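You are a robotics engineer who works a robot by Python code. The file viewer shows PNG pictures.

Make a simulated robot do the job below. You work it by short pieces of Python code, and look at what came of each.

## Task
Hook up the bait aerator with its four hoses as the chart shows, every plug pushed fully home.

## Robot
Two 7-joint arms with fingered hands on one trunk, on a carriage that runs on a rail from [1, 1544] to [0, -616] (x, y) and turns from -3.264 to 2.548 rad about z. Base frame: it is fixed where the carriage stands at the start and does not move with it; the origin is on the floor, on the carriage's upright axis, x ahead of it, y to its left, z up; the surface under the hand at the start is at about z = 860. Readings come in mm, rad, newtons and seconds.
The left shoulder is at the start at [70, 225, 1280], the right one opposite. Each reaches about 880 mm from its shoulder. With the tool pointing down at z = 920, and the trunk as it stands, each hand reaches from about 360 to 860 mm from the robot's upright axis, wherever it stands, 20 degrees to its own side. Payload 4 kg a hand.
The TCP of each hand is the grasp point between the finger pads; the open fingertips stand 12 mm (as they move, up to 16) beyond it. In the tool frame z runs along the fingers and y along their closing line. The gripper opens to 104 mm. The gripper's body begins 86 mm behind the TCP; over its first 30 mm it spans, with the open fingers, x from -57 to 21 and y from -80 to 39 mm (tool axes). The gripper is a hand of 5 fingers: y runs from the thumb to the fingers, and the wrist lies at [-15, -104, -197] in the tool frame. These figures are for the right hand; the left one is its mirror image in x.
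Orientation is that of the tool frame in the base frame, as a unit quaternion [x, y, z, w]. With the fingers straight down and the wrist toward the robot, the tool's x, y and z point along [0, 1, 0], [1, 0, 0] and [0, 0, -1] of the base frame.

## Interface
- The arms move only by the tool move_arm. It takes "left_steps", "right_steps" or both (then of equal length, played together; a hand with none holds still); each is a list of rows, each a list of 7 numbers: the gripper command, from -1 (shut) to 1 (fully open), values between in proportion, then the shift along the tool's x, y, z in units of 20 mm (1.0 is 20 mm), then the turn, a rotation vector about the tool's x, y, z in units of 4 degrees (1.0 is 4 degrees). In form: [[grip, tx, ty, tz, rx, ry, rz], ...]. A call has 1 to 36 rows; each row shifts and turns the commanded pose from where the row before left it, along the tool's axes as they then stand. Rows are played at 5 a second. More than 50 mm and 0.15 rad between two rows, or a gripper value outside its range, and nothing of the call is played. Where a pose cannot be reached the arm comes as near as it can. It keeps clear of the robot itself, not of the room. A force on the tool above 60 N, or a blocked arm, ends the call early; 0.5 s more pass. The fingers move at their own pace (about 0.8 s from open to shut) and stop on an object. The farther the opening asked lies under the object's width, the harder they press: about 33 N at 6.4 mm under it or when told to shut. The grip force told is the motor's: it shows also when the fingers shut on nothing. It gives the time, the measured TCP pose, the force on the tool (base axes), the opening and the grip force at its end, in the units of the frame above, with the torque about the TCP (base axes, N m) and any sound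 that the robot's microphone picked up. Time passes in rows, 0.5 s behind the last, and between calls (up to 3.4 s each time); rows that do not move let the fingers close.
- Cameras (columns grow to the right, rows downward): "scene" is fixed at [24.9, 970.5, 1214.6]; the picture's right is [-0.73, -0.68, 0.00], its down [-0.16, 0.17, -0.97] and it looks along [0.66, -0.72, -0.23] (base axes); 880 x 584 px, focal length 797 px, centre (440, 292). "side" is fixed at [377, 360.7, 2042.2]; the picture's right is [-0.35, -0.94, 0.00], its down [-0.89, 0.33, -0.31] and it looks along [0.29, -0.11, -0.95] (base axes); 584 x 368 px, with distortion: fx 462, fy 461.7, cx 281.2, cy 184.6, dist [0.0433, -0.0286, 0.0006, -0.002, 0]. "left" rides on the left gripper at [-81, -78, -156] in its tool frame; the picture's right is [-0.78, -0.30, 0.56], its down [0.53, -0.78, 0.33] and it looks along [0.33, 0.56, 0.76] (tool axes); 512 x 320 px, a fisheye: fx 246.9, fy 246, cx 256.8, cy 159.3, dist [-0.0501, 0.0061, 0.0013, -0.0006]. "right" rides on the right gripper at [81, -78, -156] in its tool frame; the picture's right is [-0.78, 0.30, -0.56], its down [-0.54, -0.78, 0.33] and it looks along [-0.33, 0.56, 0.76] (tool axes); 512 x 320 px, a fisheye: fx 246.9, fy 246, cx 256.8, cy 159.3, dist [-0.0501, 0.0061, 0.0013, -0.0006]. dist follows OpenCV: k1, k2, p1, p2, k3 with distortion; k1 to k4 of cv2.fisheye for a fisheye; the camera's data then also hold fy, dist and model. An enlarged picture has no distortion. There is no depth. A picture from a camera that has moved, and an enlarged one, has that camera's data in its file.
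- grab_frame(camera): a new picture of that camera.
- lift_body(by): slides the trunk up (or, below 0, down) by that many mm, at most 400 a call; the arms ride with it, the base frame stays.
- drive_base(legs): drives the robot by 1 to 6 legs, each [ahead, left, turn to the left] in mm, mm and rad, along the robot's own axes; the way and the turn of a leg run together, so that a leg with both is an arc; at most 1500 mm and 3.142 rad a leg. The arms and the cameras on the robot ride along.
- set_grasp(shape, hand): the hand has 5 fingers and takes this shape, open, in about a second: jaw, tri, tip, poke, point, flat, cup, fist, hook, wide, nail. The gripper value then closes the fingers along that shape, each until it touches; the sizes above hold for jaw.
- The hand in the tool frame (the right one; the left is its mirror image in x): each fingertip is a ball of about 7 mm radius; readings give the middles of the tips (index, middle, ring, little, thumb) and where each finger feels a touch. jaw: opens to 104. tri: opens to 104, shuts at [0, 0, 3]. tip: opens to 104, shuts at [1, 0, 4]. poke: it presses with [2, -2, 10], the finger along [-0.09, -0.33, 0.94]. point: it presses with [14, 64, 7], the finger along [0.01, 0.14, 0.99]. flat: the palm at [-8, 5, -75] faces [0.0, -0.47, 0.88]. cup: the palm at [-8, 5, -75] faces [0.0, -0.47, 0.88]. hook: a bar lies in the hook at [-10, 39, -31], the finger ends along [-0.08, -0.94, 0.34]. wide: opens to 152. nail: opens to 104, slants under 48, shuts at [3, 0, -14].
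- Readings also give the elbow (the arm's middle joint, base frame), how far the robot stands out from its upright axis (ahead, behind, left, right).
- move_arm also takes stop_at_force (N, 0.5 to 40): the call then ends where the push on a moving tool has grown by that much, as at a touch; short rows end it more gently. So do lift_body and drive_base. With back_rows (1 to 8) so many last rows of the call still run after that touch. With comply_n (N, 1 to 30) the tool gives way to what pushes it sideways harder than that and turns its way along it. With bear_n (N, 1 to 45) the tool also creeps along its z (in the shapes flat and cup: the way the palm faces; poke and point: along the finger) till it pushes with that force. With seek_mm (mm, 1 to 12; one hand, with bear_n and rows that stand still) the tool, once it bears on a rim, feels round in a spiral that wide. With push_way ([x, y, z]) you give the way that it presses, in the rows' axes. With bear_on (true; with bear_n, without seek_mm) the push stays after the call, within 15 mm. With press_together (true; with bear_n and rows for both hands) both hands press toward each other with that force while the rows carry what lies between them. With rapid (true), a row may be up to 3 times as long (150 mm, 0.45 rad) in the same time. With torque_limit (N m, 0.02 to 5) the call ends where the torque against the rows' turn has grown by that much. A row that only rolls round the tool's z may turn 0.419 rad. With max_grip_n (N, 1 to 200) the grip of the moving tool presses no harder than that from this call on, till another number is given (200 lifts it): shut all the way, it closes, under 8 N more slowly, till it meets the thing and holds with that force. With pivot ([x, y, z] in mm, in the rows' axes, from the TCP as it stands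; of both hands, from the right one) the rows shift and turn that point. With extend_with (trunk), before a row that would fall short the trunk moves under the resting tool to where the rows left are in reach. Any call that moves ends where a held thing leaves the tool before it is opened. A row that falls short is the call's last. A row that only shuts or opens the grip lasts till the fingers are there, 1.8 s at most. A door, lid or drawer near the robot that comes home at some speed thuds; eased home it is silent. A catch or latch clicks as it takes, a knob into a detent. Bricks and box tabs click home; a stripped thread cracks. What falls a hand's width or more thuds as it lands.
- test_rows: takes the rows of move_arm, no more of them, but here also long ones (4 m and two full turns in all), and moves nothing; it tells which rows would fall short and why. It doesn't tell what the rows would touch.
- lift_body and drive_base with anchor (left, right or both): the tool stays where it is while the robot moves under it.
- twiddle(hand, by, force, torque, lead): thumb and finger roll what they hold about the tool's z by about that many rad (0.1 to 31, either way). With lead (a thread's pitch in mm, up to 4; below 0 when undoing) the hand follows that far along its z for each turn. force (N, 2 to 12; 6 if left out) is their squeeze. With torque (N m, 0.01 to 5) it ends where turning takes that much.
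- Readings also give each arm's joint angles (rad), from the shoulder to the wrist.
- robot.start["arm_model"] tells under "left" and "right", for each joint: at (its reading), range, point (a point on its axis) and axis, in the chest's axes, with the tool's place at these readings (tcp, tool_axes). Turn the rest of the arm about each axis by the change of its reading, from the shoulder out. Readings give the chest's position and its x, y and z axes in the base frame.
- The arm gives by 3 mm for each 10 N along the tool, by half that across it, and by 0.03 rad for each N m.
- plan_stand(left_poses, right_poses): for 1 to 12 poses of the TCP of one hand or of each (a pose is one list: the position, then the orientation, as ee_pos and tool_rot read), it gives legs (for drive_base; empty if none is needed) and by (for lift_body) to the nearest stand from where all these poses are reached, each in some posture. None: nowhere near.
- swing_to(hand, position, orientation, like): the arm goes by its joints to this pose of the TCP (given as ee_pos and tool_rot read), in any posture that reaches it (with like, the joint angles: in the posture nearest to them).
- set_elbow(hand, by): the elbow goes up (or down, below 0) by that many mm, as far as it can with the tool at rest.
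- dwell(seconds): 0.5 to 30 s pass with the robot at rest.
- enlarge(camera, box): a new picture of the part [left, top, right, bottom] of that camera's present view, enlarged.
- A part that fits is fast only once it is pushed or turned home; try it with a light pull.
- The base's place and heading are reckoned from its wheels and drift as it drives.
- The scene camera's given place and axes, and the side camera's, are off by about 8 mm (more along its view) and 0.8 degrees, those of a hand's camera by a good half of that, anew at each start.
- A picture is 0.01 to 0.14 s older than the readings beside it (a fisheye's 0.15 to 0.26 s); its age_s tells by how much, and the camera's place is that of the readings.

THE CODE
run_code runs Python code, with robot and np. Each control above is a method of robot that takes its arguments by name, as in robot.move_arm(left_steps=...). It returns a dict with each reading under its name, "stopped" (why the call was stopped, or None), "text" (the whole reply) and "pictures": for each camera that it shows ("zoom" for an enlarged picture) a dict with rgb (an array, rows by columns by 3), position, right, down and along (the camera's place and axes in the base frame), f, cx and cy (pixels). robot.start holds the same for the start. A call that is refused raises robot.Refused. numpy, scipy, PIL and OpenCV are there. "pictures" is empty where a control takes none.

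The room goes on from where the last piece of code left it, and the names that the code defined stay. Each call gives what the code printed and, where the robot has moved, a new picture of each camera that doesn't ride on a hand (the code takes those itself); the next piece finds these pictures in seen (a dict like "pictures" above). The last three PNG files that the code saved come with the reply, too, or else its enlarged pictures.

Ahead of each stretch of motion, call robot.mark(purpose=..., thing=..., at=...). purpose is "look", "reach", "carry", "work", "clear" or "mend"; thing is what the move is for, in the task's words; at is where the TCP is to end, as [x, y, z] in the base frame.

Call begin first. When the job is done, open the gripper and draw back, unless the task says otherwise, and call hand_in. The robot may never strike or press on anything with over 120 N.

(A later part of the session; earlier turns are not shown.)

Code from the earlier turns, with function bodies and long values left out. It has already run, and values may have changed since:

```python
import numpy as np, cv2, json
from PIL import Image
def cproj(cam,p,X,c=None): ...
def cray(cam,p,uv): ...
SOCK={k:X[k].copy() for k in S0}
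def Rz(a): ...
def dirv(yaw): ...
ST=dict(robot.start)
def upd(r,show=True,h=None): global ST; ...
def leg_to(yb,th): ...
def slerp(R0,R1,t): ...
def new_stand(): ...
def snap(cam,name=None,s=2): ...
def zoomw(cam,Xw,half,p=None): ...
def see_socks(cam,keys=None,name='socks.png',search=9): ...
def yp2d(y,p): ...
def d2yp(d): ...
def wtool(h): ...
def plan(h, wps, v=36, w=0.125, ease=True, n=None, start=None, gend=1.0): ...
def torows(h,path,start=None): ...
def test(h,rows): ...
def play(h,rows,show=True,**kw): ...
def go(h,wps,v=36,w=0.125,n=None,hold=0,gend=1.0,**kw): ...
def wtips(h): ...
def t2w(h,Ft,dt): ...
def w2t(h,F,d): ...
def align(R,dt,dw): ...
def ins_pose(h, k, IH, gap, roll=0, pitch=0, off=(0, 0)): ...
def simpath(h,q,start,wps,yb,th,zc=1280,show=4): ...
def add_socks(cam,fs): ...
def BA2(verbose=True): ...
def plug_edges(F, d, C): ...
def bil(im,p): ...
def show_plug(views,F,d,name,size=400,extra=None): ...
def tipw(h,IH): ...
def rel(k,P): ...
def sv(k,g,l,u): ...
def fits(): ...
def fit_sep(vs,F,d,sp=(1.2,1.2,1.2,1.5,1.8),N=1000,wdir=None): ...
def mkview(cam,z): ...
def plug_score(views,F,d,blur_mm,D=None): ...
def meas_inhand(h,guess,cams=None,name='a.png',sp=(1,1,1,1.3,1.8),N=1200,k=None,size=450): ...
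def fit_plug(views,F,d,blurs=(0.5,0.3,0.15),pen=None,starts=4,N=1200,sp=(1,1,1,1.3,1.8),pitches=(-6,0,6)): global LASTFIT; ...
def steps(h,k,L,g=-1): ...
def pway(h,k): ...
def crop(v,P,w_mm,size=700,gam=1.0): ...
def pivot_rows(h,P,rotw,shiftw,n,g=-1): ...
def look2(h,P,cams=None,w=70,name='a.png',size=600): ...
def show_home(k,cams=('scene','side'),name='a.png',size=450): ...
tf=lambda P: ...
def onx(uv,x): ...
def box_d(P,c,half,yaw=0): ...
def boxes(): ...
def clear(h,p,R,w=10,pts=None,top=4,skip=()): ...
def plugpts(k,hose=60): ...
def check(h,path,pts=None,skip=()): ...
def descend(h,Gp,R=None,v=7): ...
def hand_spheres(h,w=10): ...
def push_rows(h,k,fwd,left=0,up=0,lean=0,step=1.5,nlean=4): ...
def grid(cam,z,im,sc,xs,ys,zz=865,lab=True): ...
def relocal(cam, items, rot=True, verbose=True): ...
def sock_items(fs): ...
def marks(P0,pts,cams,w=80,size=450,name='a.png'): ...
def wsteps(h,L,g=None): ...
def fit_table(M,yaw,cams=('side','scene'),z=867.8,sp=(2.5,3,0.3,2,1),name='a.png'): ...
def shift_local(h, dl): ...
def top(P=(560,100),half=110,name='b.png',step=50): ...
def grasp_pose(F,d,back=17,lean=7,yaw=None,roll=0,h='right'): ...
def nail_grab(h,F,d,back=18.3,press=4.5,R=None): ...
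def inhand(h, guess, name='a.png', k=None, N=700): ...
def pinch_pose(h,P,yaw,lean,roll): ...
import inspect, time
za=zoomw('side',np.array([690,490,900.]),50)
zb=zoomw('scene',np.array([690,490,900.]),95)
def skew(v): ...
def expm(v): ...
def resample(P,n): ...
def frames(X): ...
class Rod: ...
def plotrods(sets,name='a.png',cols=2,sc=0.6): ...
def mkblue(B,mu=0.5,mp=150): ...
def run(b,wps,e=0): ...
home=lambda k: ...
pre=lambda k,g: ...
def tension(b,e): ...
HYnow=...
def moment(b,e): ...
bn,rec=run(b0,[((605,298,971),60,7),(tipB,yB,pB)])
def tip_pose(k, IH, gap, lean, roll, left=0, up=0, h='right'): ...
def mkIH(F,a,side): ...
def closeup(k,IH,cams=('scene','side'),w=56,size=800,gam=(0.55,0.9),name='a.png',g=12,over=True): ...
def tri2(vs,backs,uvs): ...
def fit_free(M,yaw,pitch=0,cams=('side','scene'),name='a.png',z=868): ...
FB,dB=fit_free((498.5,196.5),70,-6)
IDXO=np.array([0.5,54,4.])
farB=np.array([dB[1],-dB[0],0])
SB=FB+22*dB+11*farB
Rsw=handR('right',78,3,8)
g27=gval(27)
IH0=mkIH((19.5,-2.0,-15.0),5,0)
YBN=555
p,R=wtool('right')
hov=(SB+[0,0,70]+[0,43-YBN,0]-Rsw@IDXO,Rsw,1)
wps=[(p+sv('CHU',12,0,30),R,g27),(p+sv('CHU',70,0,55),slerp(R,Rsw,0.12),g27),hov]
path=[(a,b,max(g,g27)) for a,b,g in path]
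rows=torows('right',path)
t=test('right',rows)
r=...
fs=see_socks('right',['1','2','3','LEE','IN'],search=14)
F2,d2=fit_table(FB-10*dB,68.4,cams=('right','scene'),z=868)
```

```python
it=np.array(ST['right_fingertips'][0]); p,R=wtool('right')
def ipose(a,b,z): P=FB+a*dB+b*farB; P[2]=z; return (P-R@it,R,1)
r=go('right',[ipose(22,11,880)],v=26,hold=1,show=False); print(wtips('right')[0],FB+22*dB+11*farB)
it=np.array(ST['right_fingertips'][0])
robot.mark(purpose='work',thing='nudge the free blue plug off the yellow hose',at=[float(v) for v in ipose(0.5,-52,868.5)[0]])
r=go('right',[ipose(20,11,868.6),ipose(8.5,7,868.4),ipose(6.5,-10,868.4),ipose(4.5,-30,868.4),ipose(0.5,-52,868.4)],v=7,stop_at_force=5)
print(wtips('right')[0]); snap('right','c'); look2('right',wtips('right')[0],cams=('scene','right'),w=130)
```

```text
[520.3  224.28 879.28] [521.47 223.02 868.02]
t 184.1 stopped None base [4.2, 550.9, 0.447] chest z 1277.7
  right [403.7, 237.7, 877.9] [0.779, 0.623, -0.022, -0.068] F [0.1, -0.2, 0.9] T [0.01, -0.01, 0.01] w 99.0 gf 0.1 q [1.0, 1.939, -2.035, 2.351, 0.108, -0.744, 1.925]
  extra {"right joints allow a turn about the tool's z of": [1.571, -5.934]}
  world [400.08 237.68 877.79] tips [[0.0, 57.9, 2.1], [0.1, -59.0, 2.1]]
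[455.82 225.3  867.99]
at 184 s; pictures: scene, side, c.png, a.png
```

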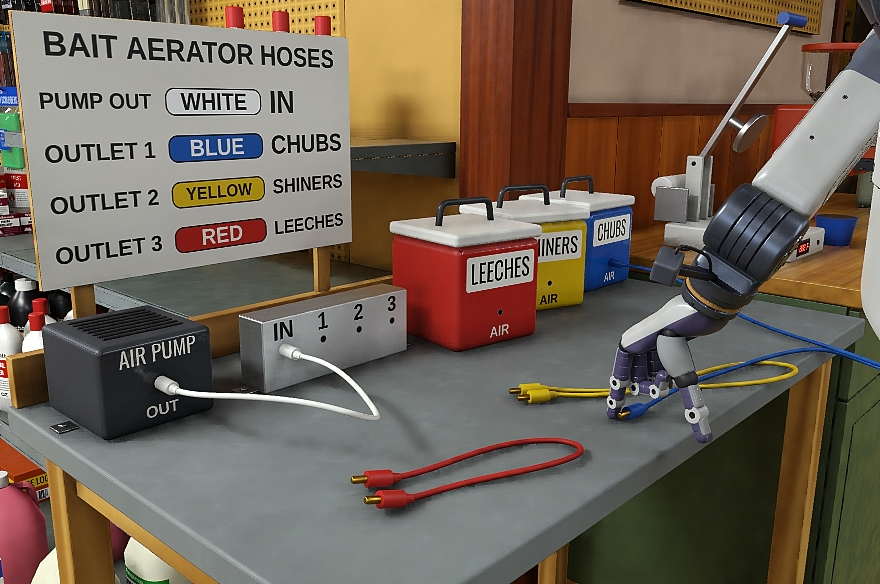

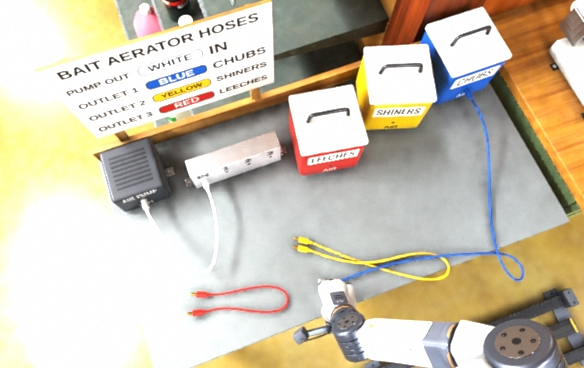

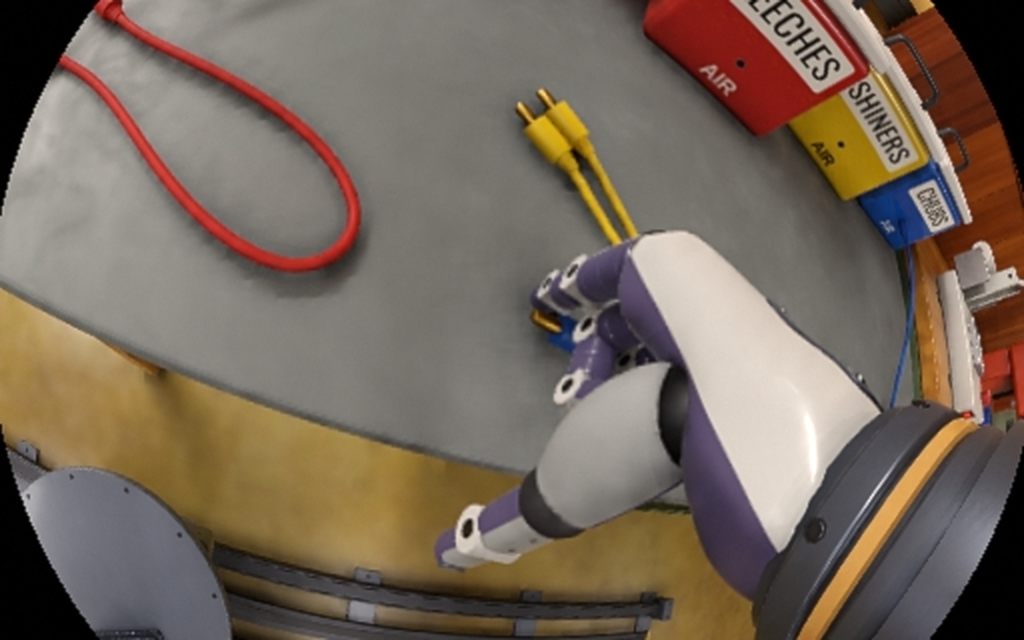

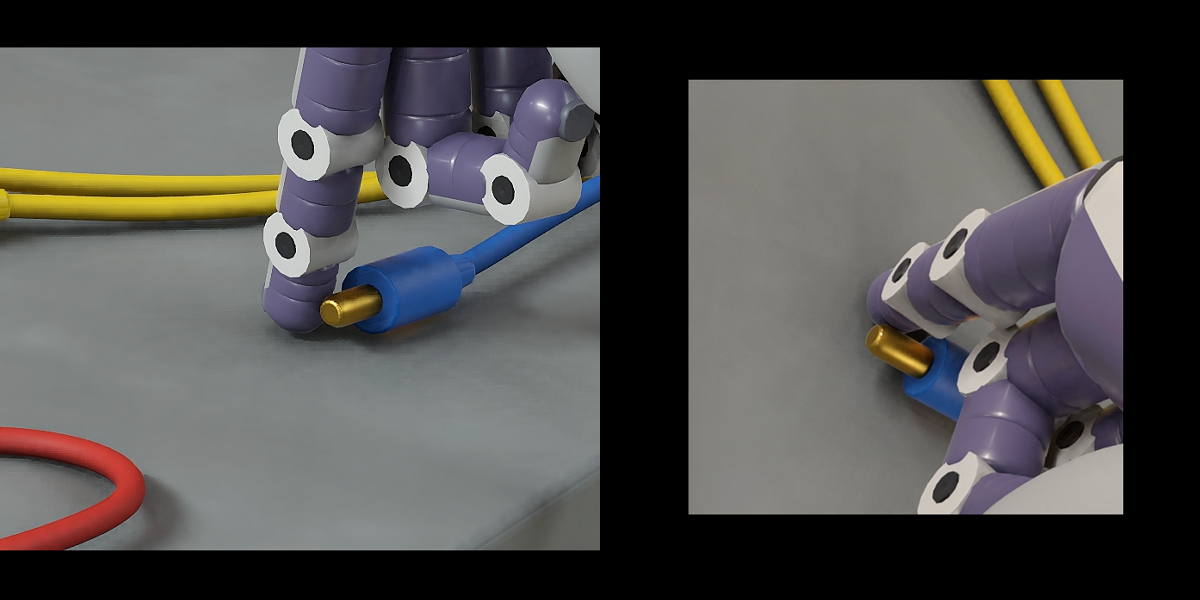

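```python
FB,dB=fit_table((443,210),80,cams=('scene','right'),z=868,name='b.png')
Gp,Rg,tcp=grasp_pose(FB,dB,lean=8); p,R=wtool('right')
robot.mark(purpose='reach',thing='free blue plug',at=[float(v) for v in tcp])
r=go('right',[(p+[8,-1,14],R,1),(tcp+[0,0,28],Rg,g27)],v=16,hold=4)
F2,d2=fit_table(FB-10*dB,d2yp(dB)[0],cams=('right','scene'),z=868); print('dl',F2-FB); snap('right','c'); print(wtips('right')[[0,4]])
```

```text
[444.44 216.09 868.7 ] [83.99  3.52] 0.682
t 186.5 stopped None base [4.2, 551.0, 0.447] chest z 1277.7
  right [446.7, 197.5, 878.9] [0.74, 0.669, 0.052, -0.044] F [0.1, 0.1, 0.1] T [-0.01, 0.03, 0.0] w 27.1 gf 0.1 q [1.14, 2.026, -2.133, 2.171, -0.136, -0.426, 1.984]
  extra {'left_mean force': [-0.04, 0.19, 0.12], 'right_mean force': [-0.11, -0.03, 0.06], "right joints allow a turn about the tool's z of": [1.92, -6.283]}
  world [443.   197.39 878.79] tips [[2.0, 20.7, -13.7], [2.3, -21.1, -14.7]]
[443.89 216.74 868.99] [84.48  5.76] 0.636
dl [-0.55  0.65  0.29]
[[463.54 195.39 892.72]
 [421.97 199.85 893.57]]
at 187 s; pictures: scene, side, b.png, a.png, c.png
```

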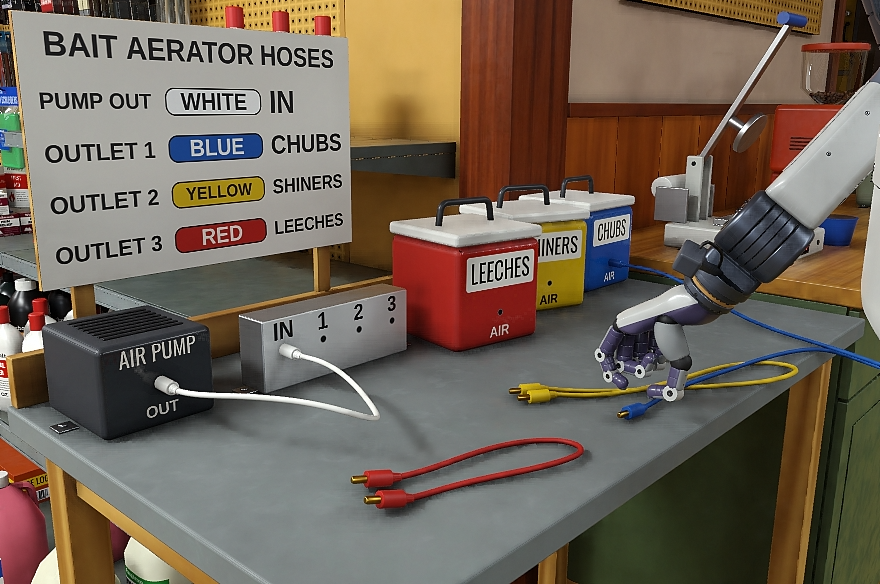

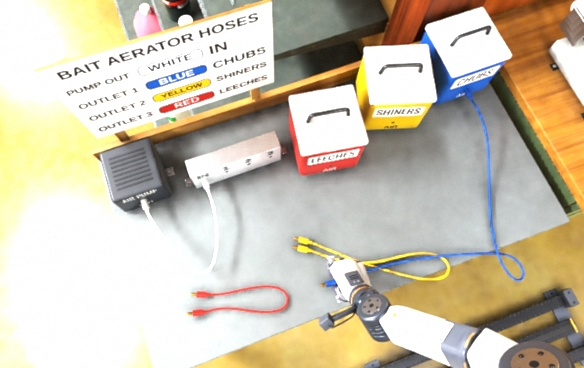

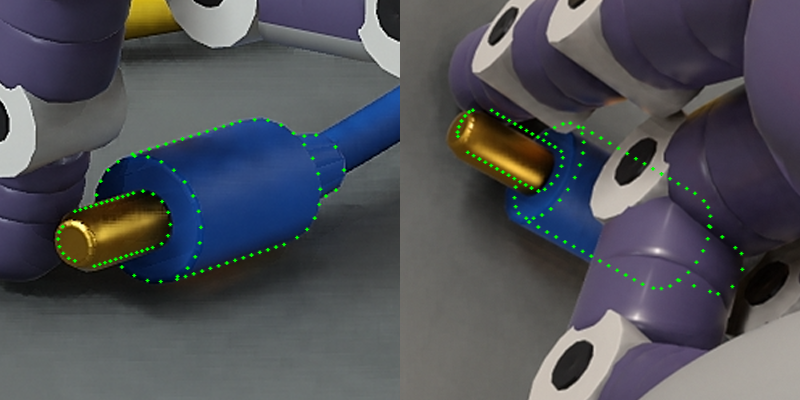

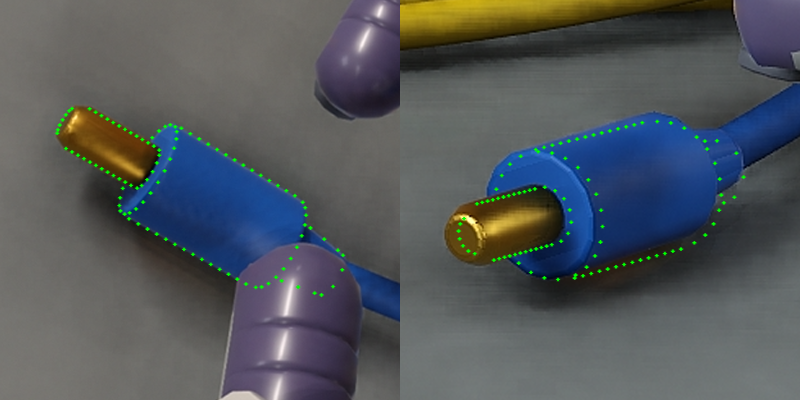

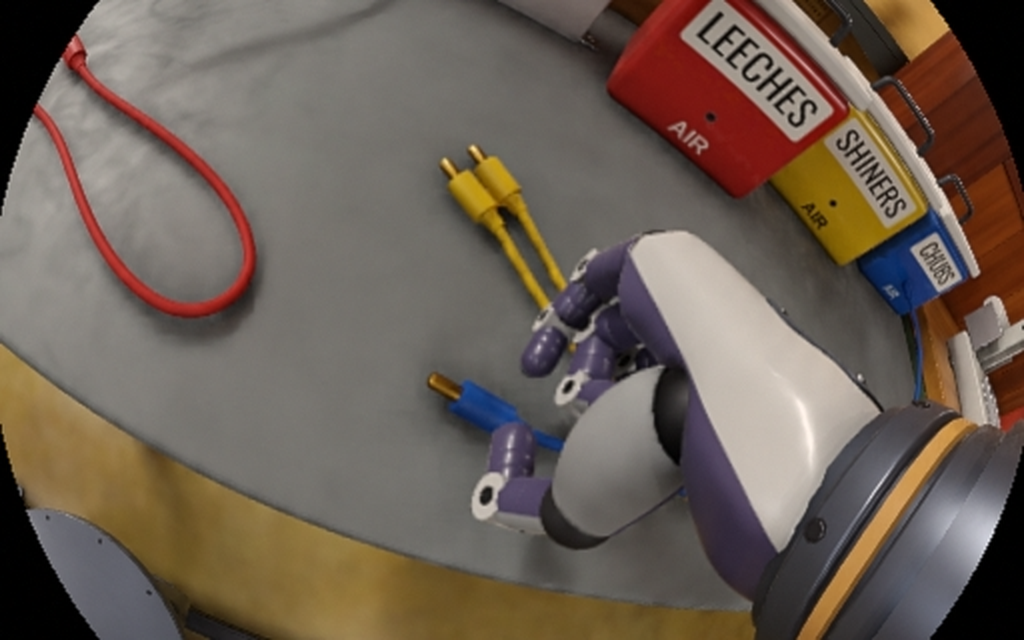

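```python
r=nail_grab('right',F2,yp2d(d2yp(d2)[0],0))
if r is not None:
    robot.mark(purpose='carry',thing='blue hose plug to outlet 1',at=[float(v) for v in ins_pose('right','1',IH0,9,8,0)[0]])
    r=play('right',wsteps('right',[(0,1,5),(1,2,8),(2,3,8),(2,3,6),(0,0,0),(0,0,0)]),max_grip_n=24)
    IH=inhand('right',IH0,'a.png',N=1000)
```

```text
down [441.66 199.82 873.25] err [ 0.47 -1.3 ] None
t 190.1 stopped None base [4.2, 551.0, 0.447] chest z 1277.7
  right [446.2, 198.5, 852.1] [0.74, 0.669, 0.052, -0.044] F [-0.8, -0.8, 4.4] T [-0.01, 0.03, 0.01] w 11.4 gf 9.2 q [1.26, 1.97, -2.29, 2.11, -0.239, -0.447, 2.065]
  extra {'left_mean force': [0.0, -0.07, -0.28], 'right_mean force': [-0.58, -0.19, 4.04], 'right_touch': [[3.0, 7.7, -14.7], None, None, None, [2.1, -9.1, -13.0]], "right joints allow a turn about the tool's z of": [1.92, -5.585]}
  world [442.5  198.39 851.99] tips [[2.3, 11.2, -13.0], [2.7, -13.4, -15.9]]
tips [[453.63 197.75 865.23]
 [429.15 200.29 868.05]]
t 191.5 stopped None base [4.2, 551.0, 0.447] chest z 1277.7
  right [451.2, 207.6, 878.0] [0.74, 0.669, 0.052, -0.044] F [0.4, -0.5, -0.3] T [-0.04, -0.04, 0.01] w 8.6 gf 10.8 q [1.147, 1.995, -2.135, 2.182, -0.117, -0.464, 1.979]
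  extra {'left_mean force': [0.34, 0.69, 0.48], 'right_mean force': [-0.06, 0.03, -0.18], 'right_touch': [[2.9, 7.7, -13.4], None, None, None, [3.1, -8.4, -16.0]], "right joints allow a turn about the tool's z of": [1.92, -6.283]}
  world [447.52 207.48 877.89] tips [[2.3, 10.9, -13.3], [3.7, -12.8, -15.0]]
tool F [ 22.53  -0.94 -15.48] a 0.9 side -2.3 axis - tips [ 0.79 -1.64] score 0.63 world yaw/pitch [86.42  6.88]
at 192 s; pictures: scene, side, a.png
```

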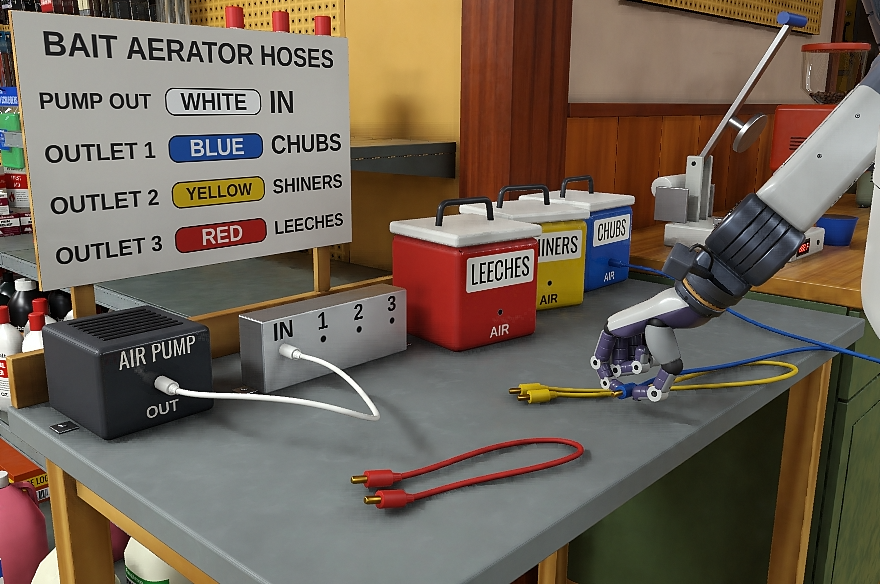

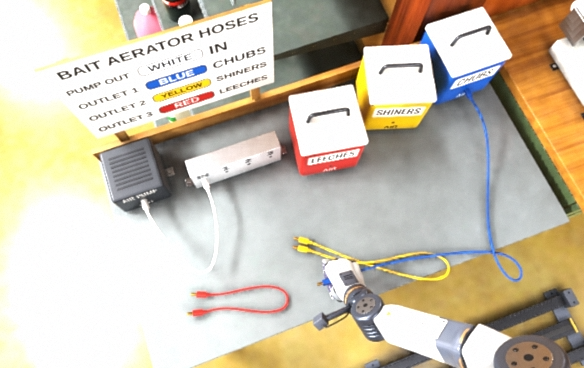

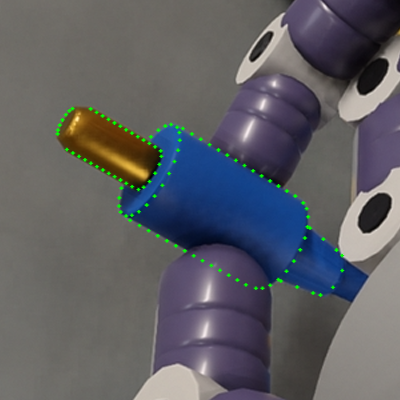

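```python
t0_=time.time()
bq,rec=run(bn,[((680,-40,950),0,18),((675,-355,950),-3,21),(pre('CHU',65),0,16),(pre('CHU',0),0,16),(home('CHU'),0)])
tipB=tipw('right',IH); yB,pB=d2yp(t2w('right',*IH)[1])
bq,rec=run(bq,[((507,219,868),68),((446,230,868),84),(tipB,yB,pB)],1)
zd=zoomw('side',np.array([500,-40,865.]),125); im2=cv2.resize(zd['rgb'],None,fx=2,fy=2); cv2.polylines(im2,[(cproj('side',zd,bq.nodes())*2).astype(np.int32)],False,(255,0,0),1,cv2.LINE_AA); Image.fromarray(im2).save('b.png')
sets=[]
for nm,wps in [('direct',[((540,290,945),65,5),((630,335,945),35,5),((700,358,925),8,3),(pre('1',9),0),(home('1'),0)]),('far first',[((540,235,945),70,5),((640,240,945),45,5),((690,300,935),25,3),((715,358,918),5,3),(pre('1',9),0),(home('1'),0)]),('high',[((500,245,990),80,5),((600,270,1020),55,5),((680,330,990),25,3),((715,358,925),5,3),(pre('1',9),0),(home('1'),0)])]:
    b=bq; recs=[HYnow,b.nodes()]
    for w in wps: b,rec=run(b,[w],1); print(nm,w[0],moment(b,1)); recs.append(rec[-1])
    sets.append((nm,recs))
plotrods(sets); print(time.time()-t0_)
```

```text
direct (540, 290, 945) [-17.83   5.23  -7.91]
direct (630, 335, 945) [-13.67  13.81 -31.25]
direct (700, 358, 925) [ -7.26  18.56 -54.17]
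direct [787.52 358.13 910.01] [ -7.5   19.37 -54.86]
direct [810.52 358.05 910.01] [ -7.4   19.35 -53.14]
far first (540, 235, 945) [-18.38   4.09  -4.45]
far first (640, 240, 945) [-15.09  10.92 -14.24]
far first (690, 300, 935) [-12.56  16.21 -31.26]
far first (715, 358, 918) [ -5.89  17.89 -56.3 ]
far first [787.52 358.13 910.01] [ -7.5   19.37 -54.82]
far first [810.52 358.05 910.01] [ -7.4   19.35 -53.14]
high (500, 245, 990) [-24.56   1.58   2.64]
high (600, 270, 1020) [-26.07  13.18 -11.09]
high (680, 330, 990) [-17.04  22.84 -35.68]
high (715, 358, 925) [ -6.21  18.98 -56.12]
high [787.52 358.13 910.01] [ -7.51  19.38 -54.79]
high [810.52 358.05 910.01] [ -7.4   19.35 -53.15]
28.02584671974182
at 192 s; pictures: b.png, a.png
```

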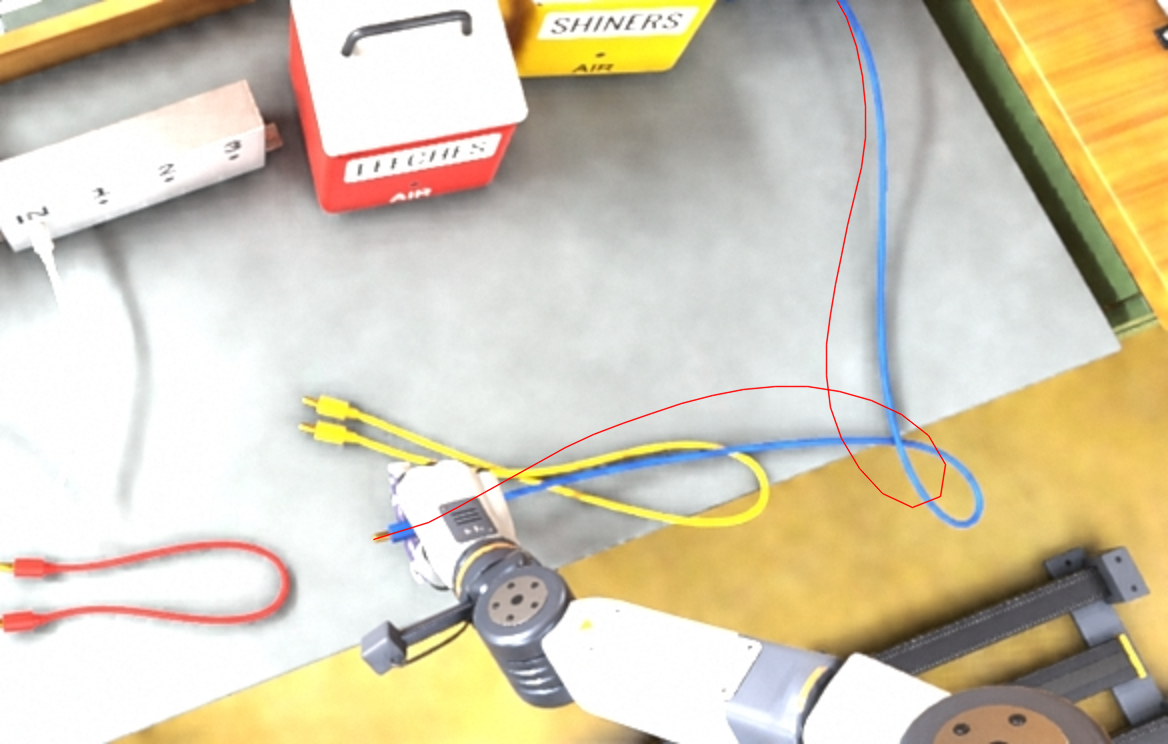

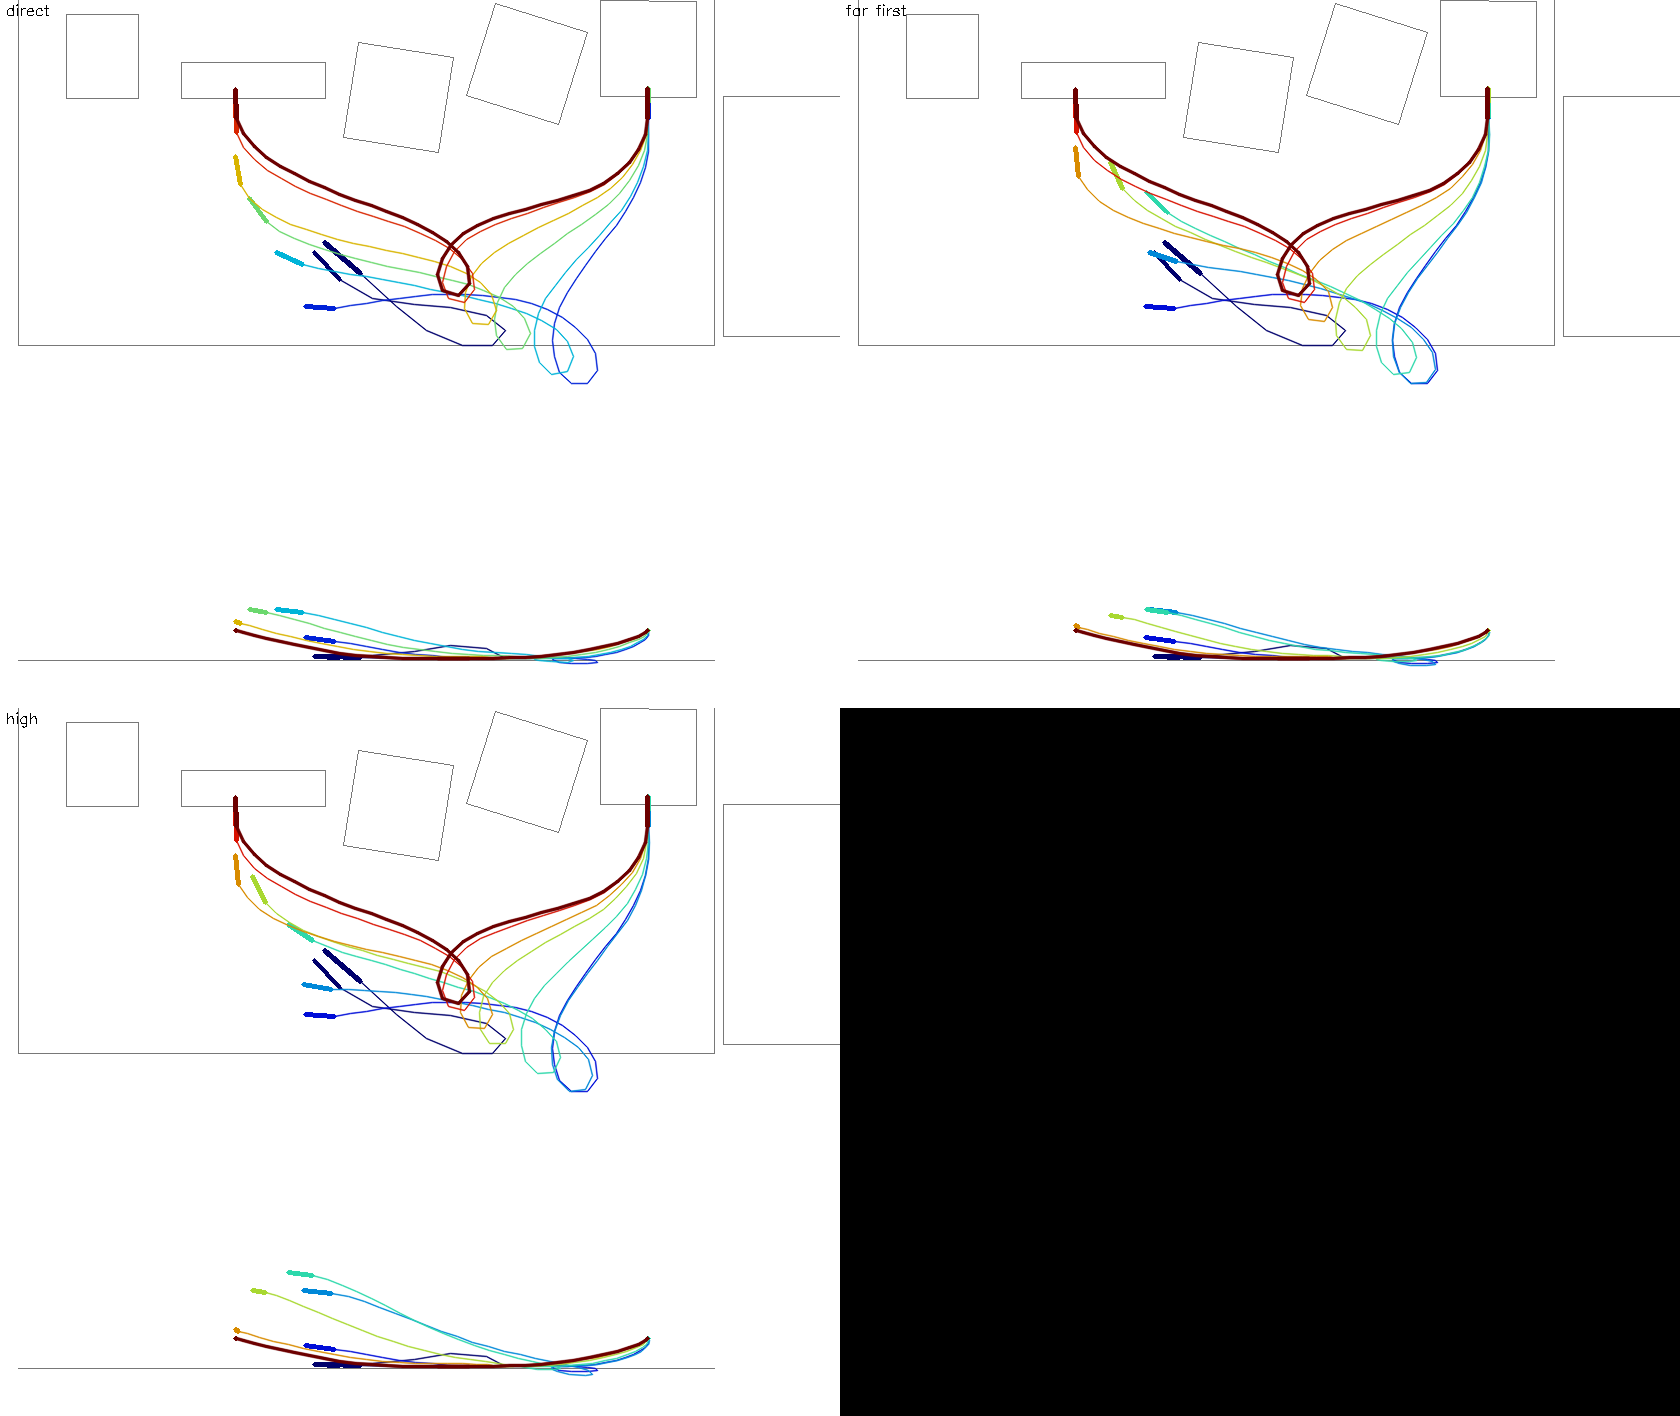

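```python
from scipy.optimize import least_squares
def curve3(camA,zA,uvA,camB,zB,uvB):
    # points of a hose: each click in view A is matched with the nearest ray of the traced line in view B
    uvB=resample(np.c_[np.array(uvB,float),np.zeros(len(uvB))],300)[:,:2]; rb=[cray(camB,zB,u) for u in uvB]; out=[]
    for u in uvA:
        o,d=cray(camA,zA,np.array(u,float)); best=None
        for o2,d2 in rb:
            t=np.linalg.lstsq(np.c_[d,-d2],o2-o,rcond=None)[0]; e=np.linalg.norm(o+t[0]*d-o2-t[1]*d2)
            if best is None or e<best[0]: best=(e,o+t[0]*d)
        out.append(best[1])
    return np.array(out)
WIN=curve3('scene',zb,[(478,174),(530,188),(580,212),(625,252),(665,295),(695,332),(708,358)],'side',za,np.array([(712,110),(738,185),(762,255),(777,330),(785,420),(782,510),(768,590),(735,665)])/2); print(WIN)
WINs=resample(WIN,50); obs1={**plugpts('IN',1),'white':(WINs,3)}
for roll in(8,16,22):
    a=tip_pose('1',IH,-14,9,roll); b=tip_pose('1',IH,10,6,roll); c=tip_pose('1',IH,45,6,roll); print(roll,clear('right',*a,pts=obs1,top=3),clear('right',*a,w=22,pts=obs1,top=2),clear('right',*b,pts=obs1,top=2),clear('right',*c,pts=obs1,top=2))
```

```text
[[760.23 419.24 909.45]
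 [729.75 418.5  910.81]
 [700.49 418.88 908.54]
 [669.58 424.15 902.3 ]
 [637.74 433.68 897.16]
 [608.87 446.15 895.18]
 [577.52 469.2  901.75]]
8 [(6.0, 'INplug', 5), (8.2, 'manifold', 5), (13.3, 'INhose', 5)] [(1.3, 'INplug', 5), (8.0, 'manifold', 5)] [(9.9, 'INplug', 5), (11.2, 'white', 5)] [(10.3, 'white', 5), (36.8, 'table', 1)]
16 [(7.7, 'INplug', 5), (8.9, 'manifold', 5), (14.5, 'INhose', 5)] [(3.6, 'INplug', 5), (8.9, 'manifold', 5)] [(12.0, 'INplug', 5), (13.1, 'white', 5)] [(12.2, 'white', 5), (32.5, 'table', 1)]
22 [(8.5, 'manifold', 1), (9.9, 'INplug', 5), (16.3, 'INhose', 5)] [(6.5, 'INplug', 5), (8.4, 'manifold', 1)] [(14.3, 'INplug', 5), (15.5, 'white', 5)] [(14.6, 'white', 5), (29.3, 'table', 1)]
at 192 s; pictures: none, as the robot has not moved
```

```python
def turned(pose,P,deg): Q=Rz(np.radians(deg)); return P+Q@(pose[0]-P),Q@pose[1]
a=turned(tip_pose('1',IH,60,7,12,left=-12,up=6),SOCK['1']+sv('1',60,-12,6),12)
wps=[pinch_pose('right',(475,212,950),82,8,2),pinch_pose('right',(555,212,982),66,8,5),pinch_pose('right',(640,250,965),42,8,9),a]
path=plan('right',wps,v=30,w=0.11); check('right',path,obs1)
r=go('right',wps,v=30,w=0.11,hold=2)
fs=see_socks('right',['IN','1','2','3'][1:],search=10); IH=inhand('right',IH,'a.png',k='1',N=1000); snap('right','c')
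```

```text
min clearance (32.7, 'white', 5) row 15 of 16
t 195.4 stopped None base [4.2, 551.0, 0.447] chest z 1277.7
  right [706.7, 342.8, 895.2] [0.989, 0.086, 0.053, -0.11] F [-1.5, -0.5, -0.4] T [0.03, 0.0, 0.06] w 9.4 gf 11.2 q [0.862, 1.033, -1.049, 1.433, 0.826, -1.585, 2.244]
  extra {'left_mean force': [-0.03, -0.09, -0.26], 'right_mean force': [0.15, 0.14, -0.44], 'right_touch': [[3.8, 6.2, -14.6], None, None, None, [3.8, -7.4, -16.0]], "right joints allow a turn about the tool's z of": [1.745, -1.571]}
  world [703.29 342.16 895.09] tips [[4.2, 11.5, -14.3], [3.9, -13.6, -15.3]]
right 1 True d [ 26.64 -45.36] score 1.07 ratio 1.24
right 2 True d [ 23.24 -32.96] score 1.04 ratio 1.22
right 3 True d [ 20.05 -24.21] score 1.13 ratio 1.22
tool F [ 21.33  -1.96 -17.24] a -1.0 side -4.7 axis - tips [ 0.51 -2.15] score 0.65 world yaw/pitch [13.53  9.01]
TIP rel (gap,left,up) [ 60.69 -11.6    7.04]
at 195 s; pictures: scene, side, socks.png, a.png, c.png
```

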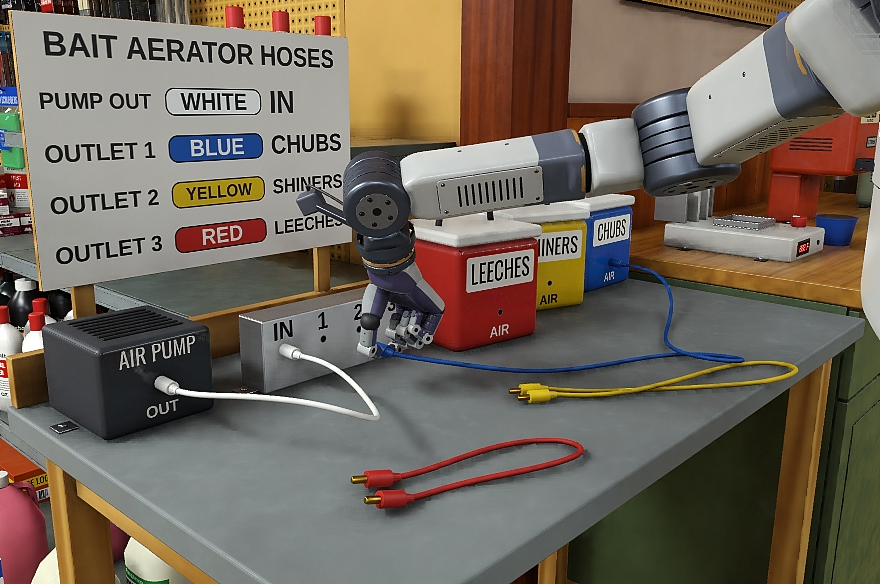

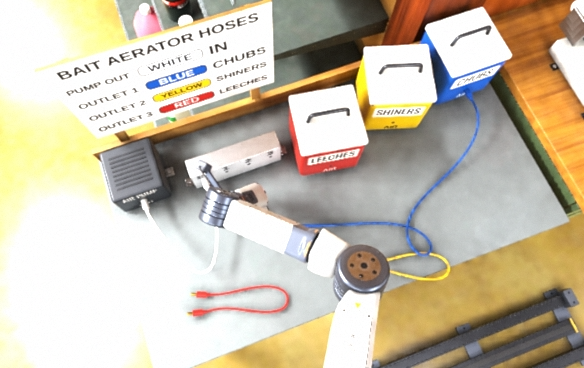

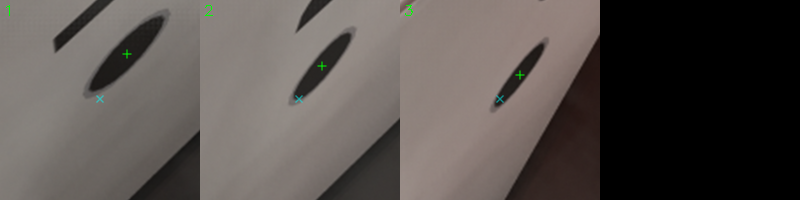

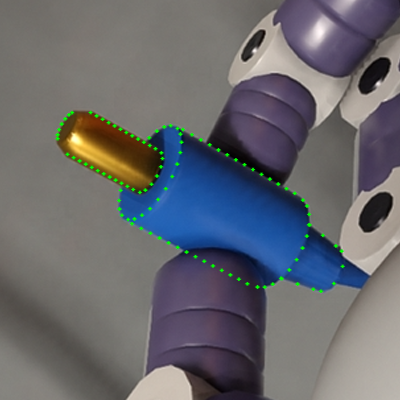

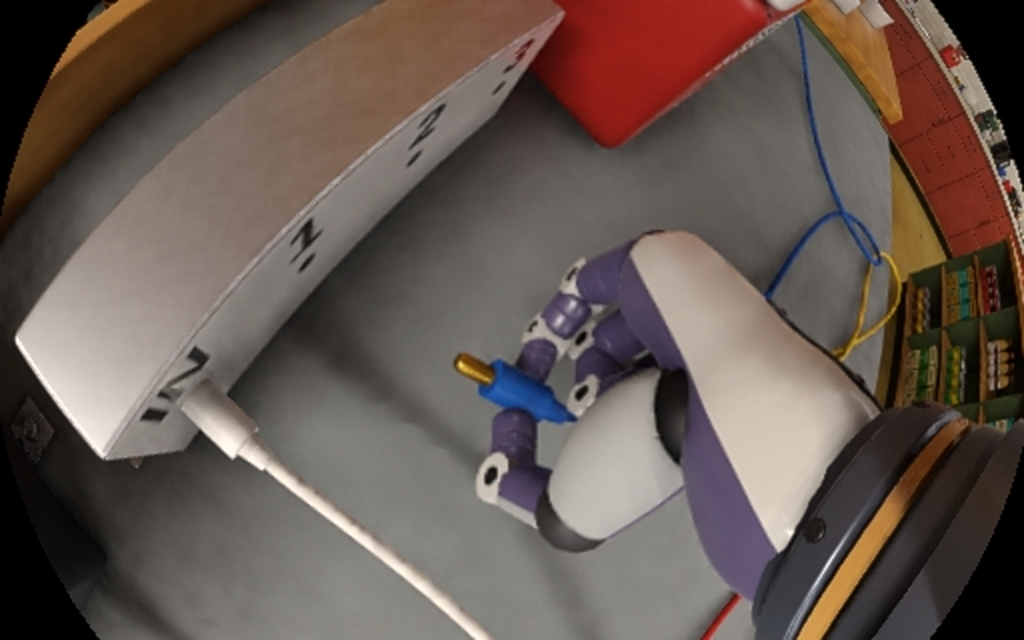

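```python
relocal('right',sock_items(fs))
a=turned(tip_pose('1',IH,7,4,12),SOCK['1']+sv('1',10,0,0),1)
check('right',plan('right',[a],v=20),obs1)
r=go('right',[a],v=18,w=0.07,hold=2)
IH=inhand('right',IH,'b.png',k='1',N=1000); F,d=t2w('right',*IH); print('ball',rel('1',F+11*d))
vs,backs=closeup('1',IH,w=80,g=22,gam=(0.8,0.9))
```

```text
local shift [-0.88  4.22  0.04] turn 0.1 resid [0.33 0.1  0.31]
min clearance (9.3, 'INplug', 5) row 3 of 4
t 196.9 stopped None base [4.2, 550.9, 0.447] chest z 1274.7
  right [759.2, 356.5, 891.7] [0.994, -0.023, 0.037, -0.103] F [0.2, 0.6, -0.2] T [0.0, -0.02, 0.03] w 9.5 gf 10.7 q [1.026, 0.803, -1.08, 1.005, 0.827, -1.653, 2.229]
  extra {'left_mean force': [-0.42, -0.22, -0.08], 'right_mean force': [0.23, -0.46, -0.32], 'right_touch': [[3.9, 4.6, -15.4], None, None, None, [3.7, -8.5, -15.7]], "right joints allow a turn about the tool's z of": [0.524, -1.745]}
  world [754.92 360.06 891.63] tips [[4.3, 10.3, -14.7], [4.5, -14.0, -15.8]]
tool F [ 19.21  -2.85 -16.63] a -1.1 side -5.8 axis - tips [ 0.51 -1.11] score 0.6 world yaw/pitch [2.42 6.16]
TIP rel (gap,left,up) [9.76 0.9  1.26]
ball [12.74  0.76  0.94]
at 200 s; pictures: scene, side, b.png, a.png
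```

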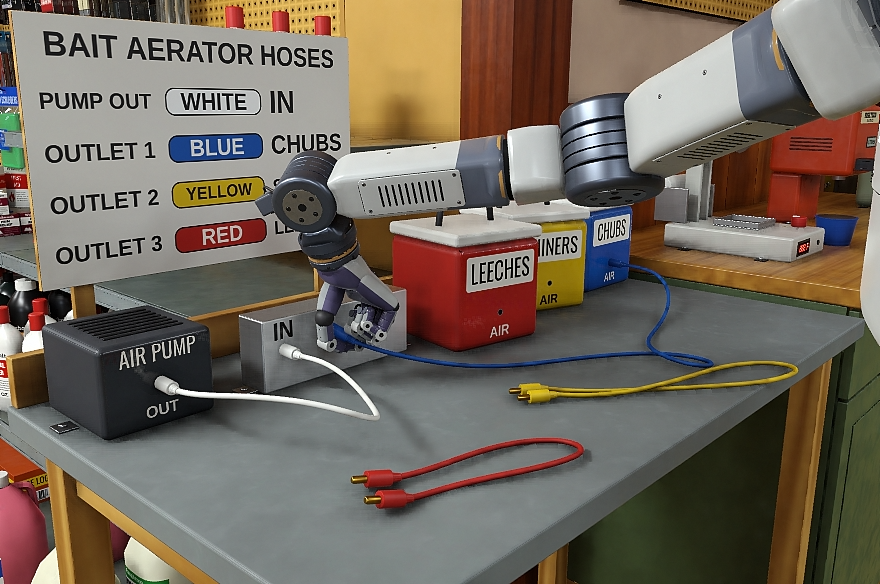

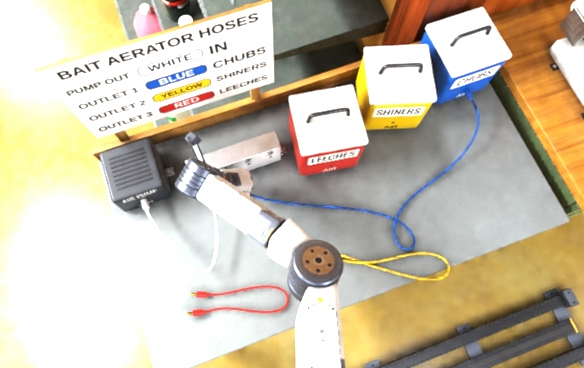

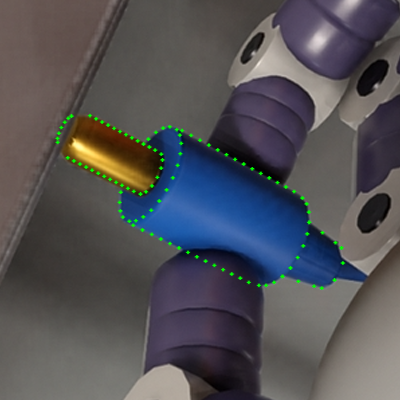

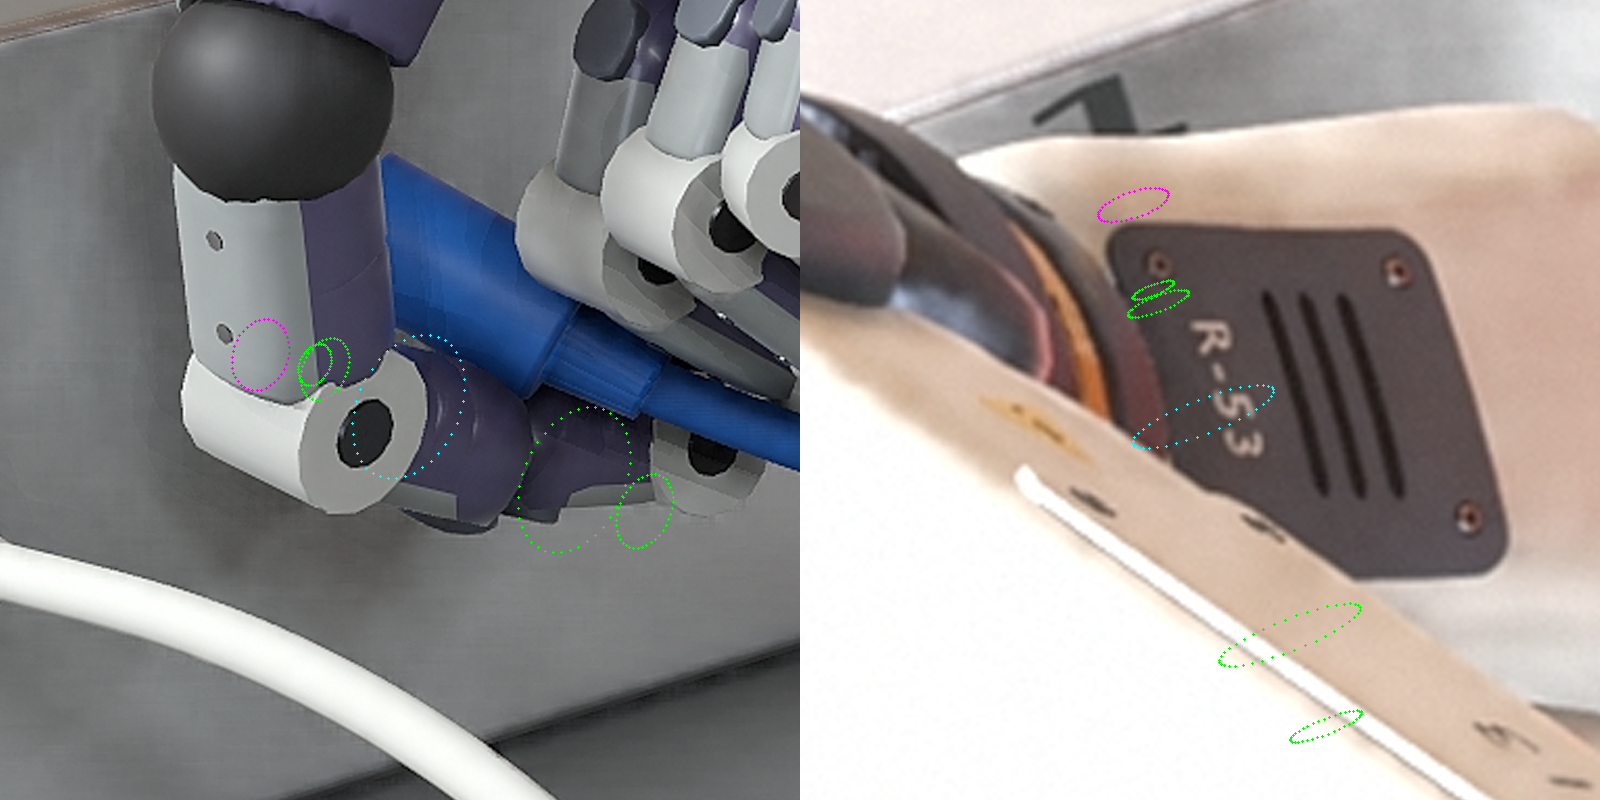

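```python
r=robot.grab_frame(camera='right'); print(r['text'][:300]); snap('right','c')
vs=look2('right',SOCK['1']+sv('1',35,-5,10),cams=('scene','right'),w=120,size=800)
```

```text
taken
at 200 s; pictures: c.png, a.png
```

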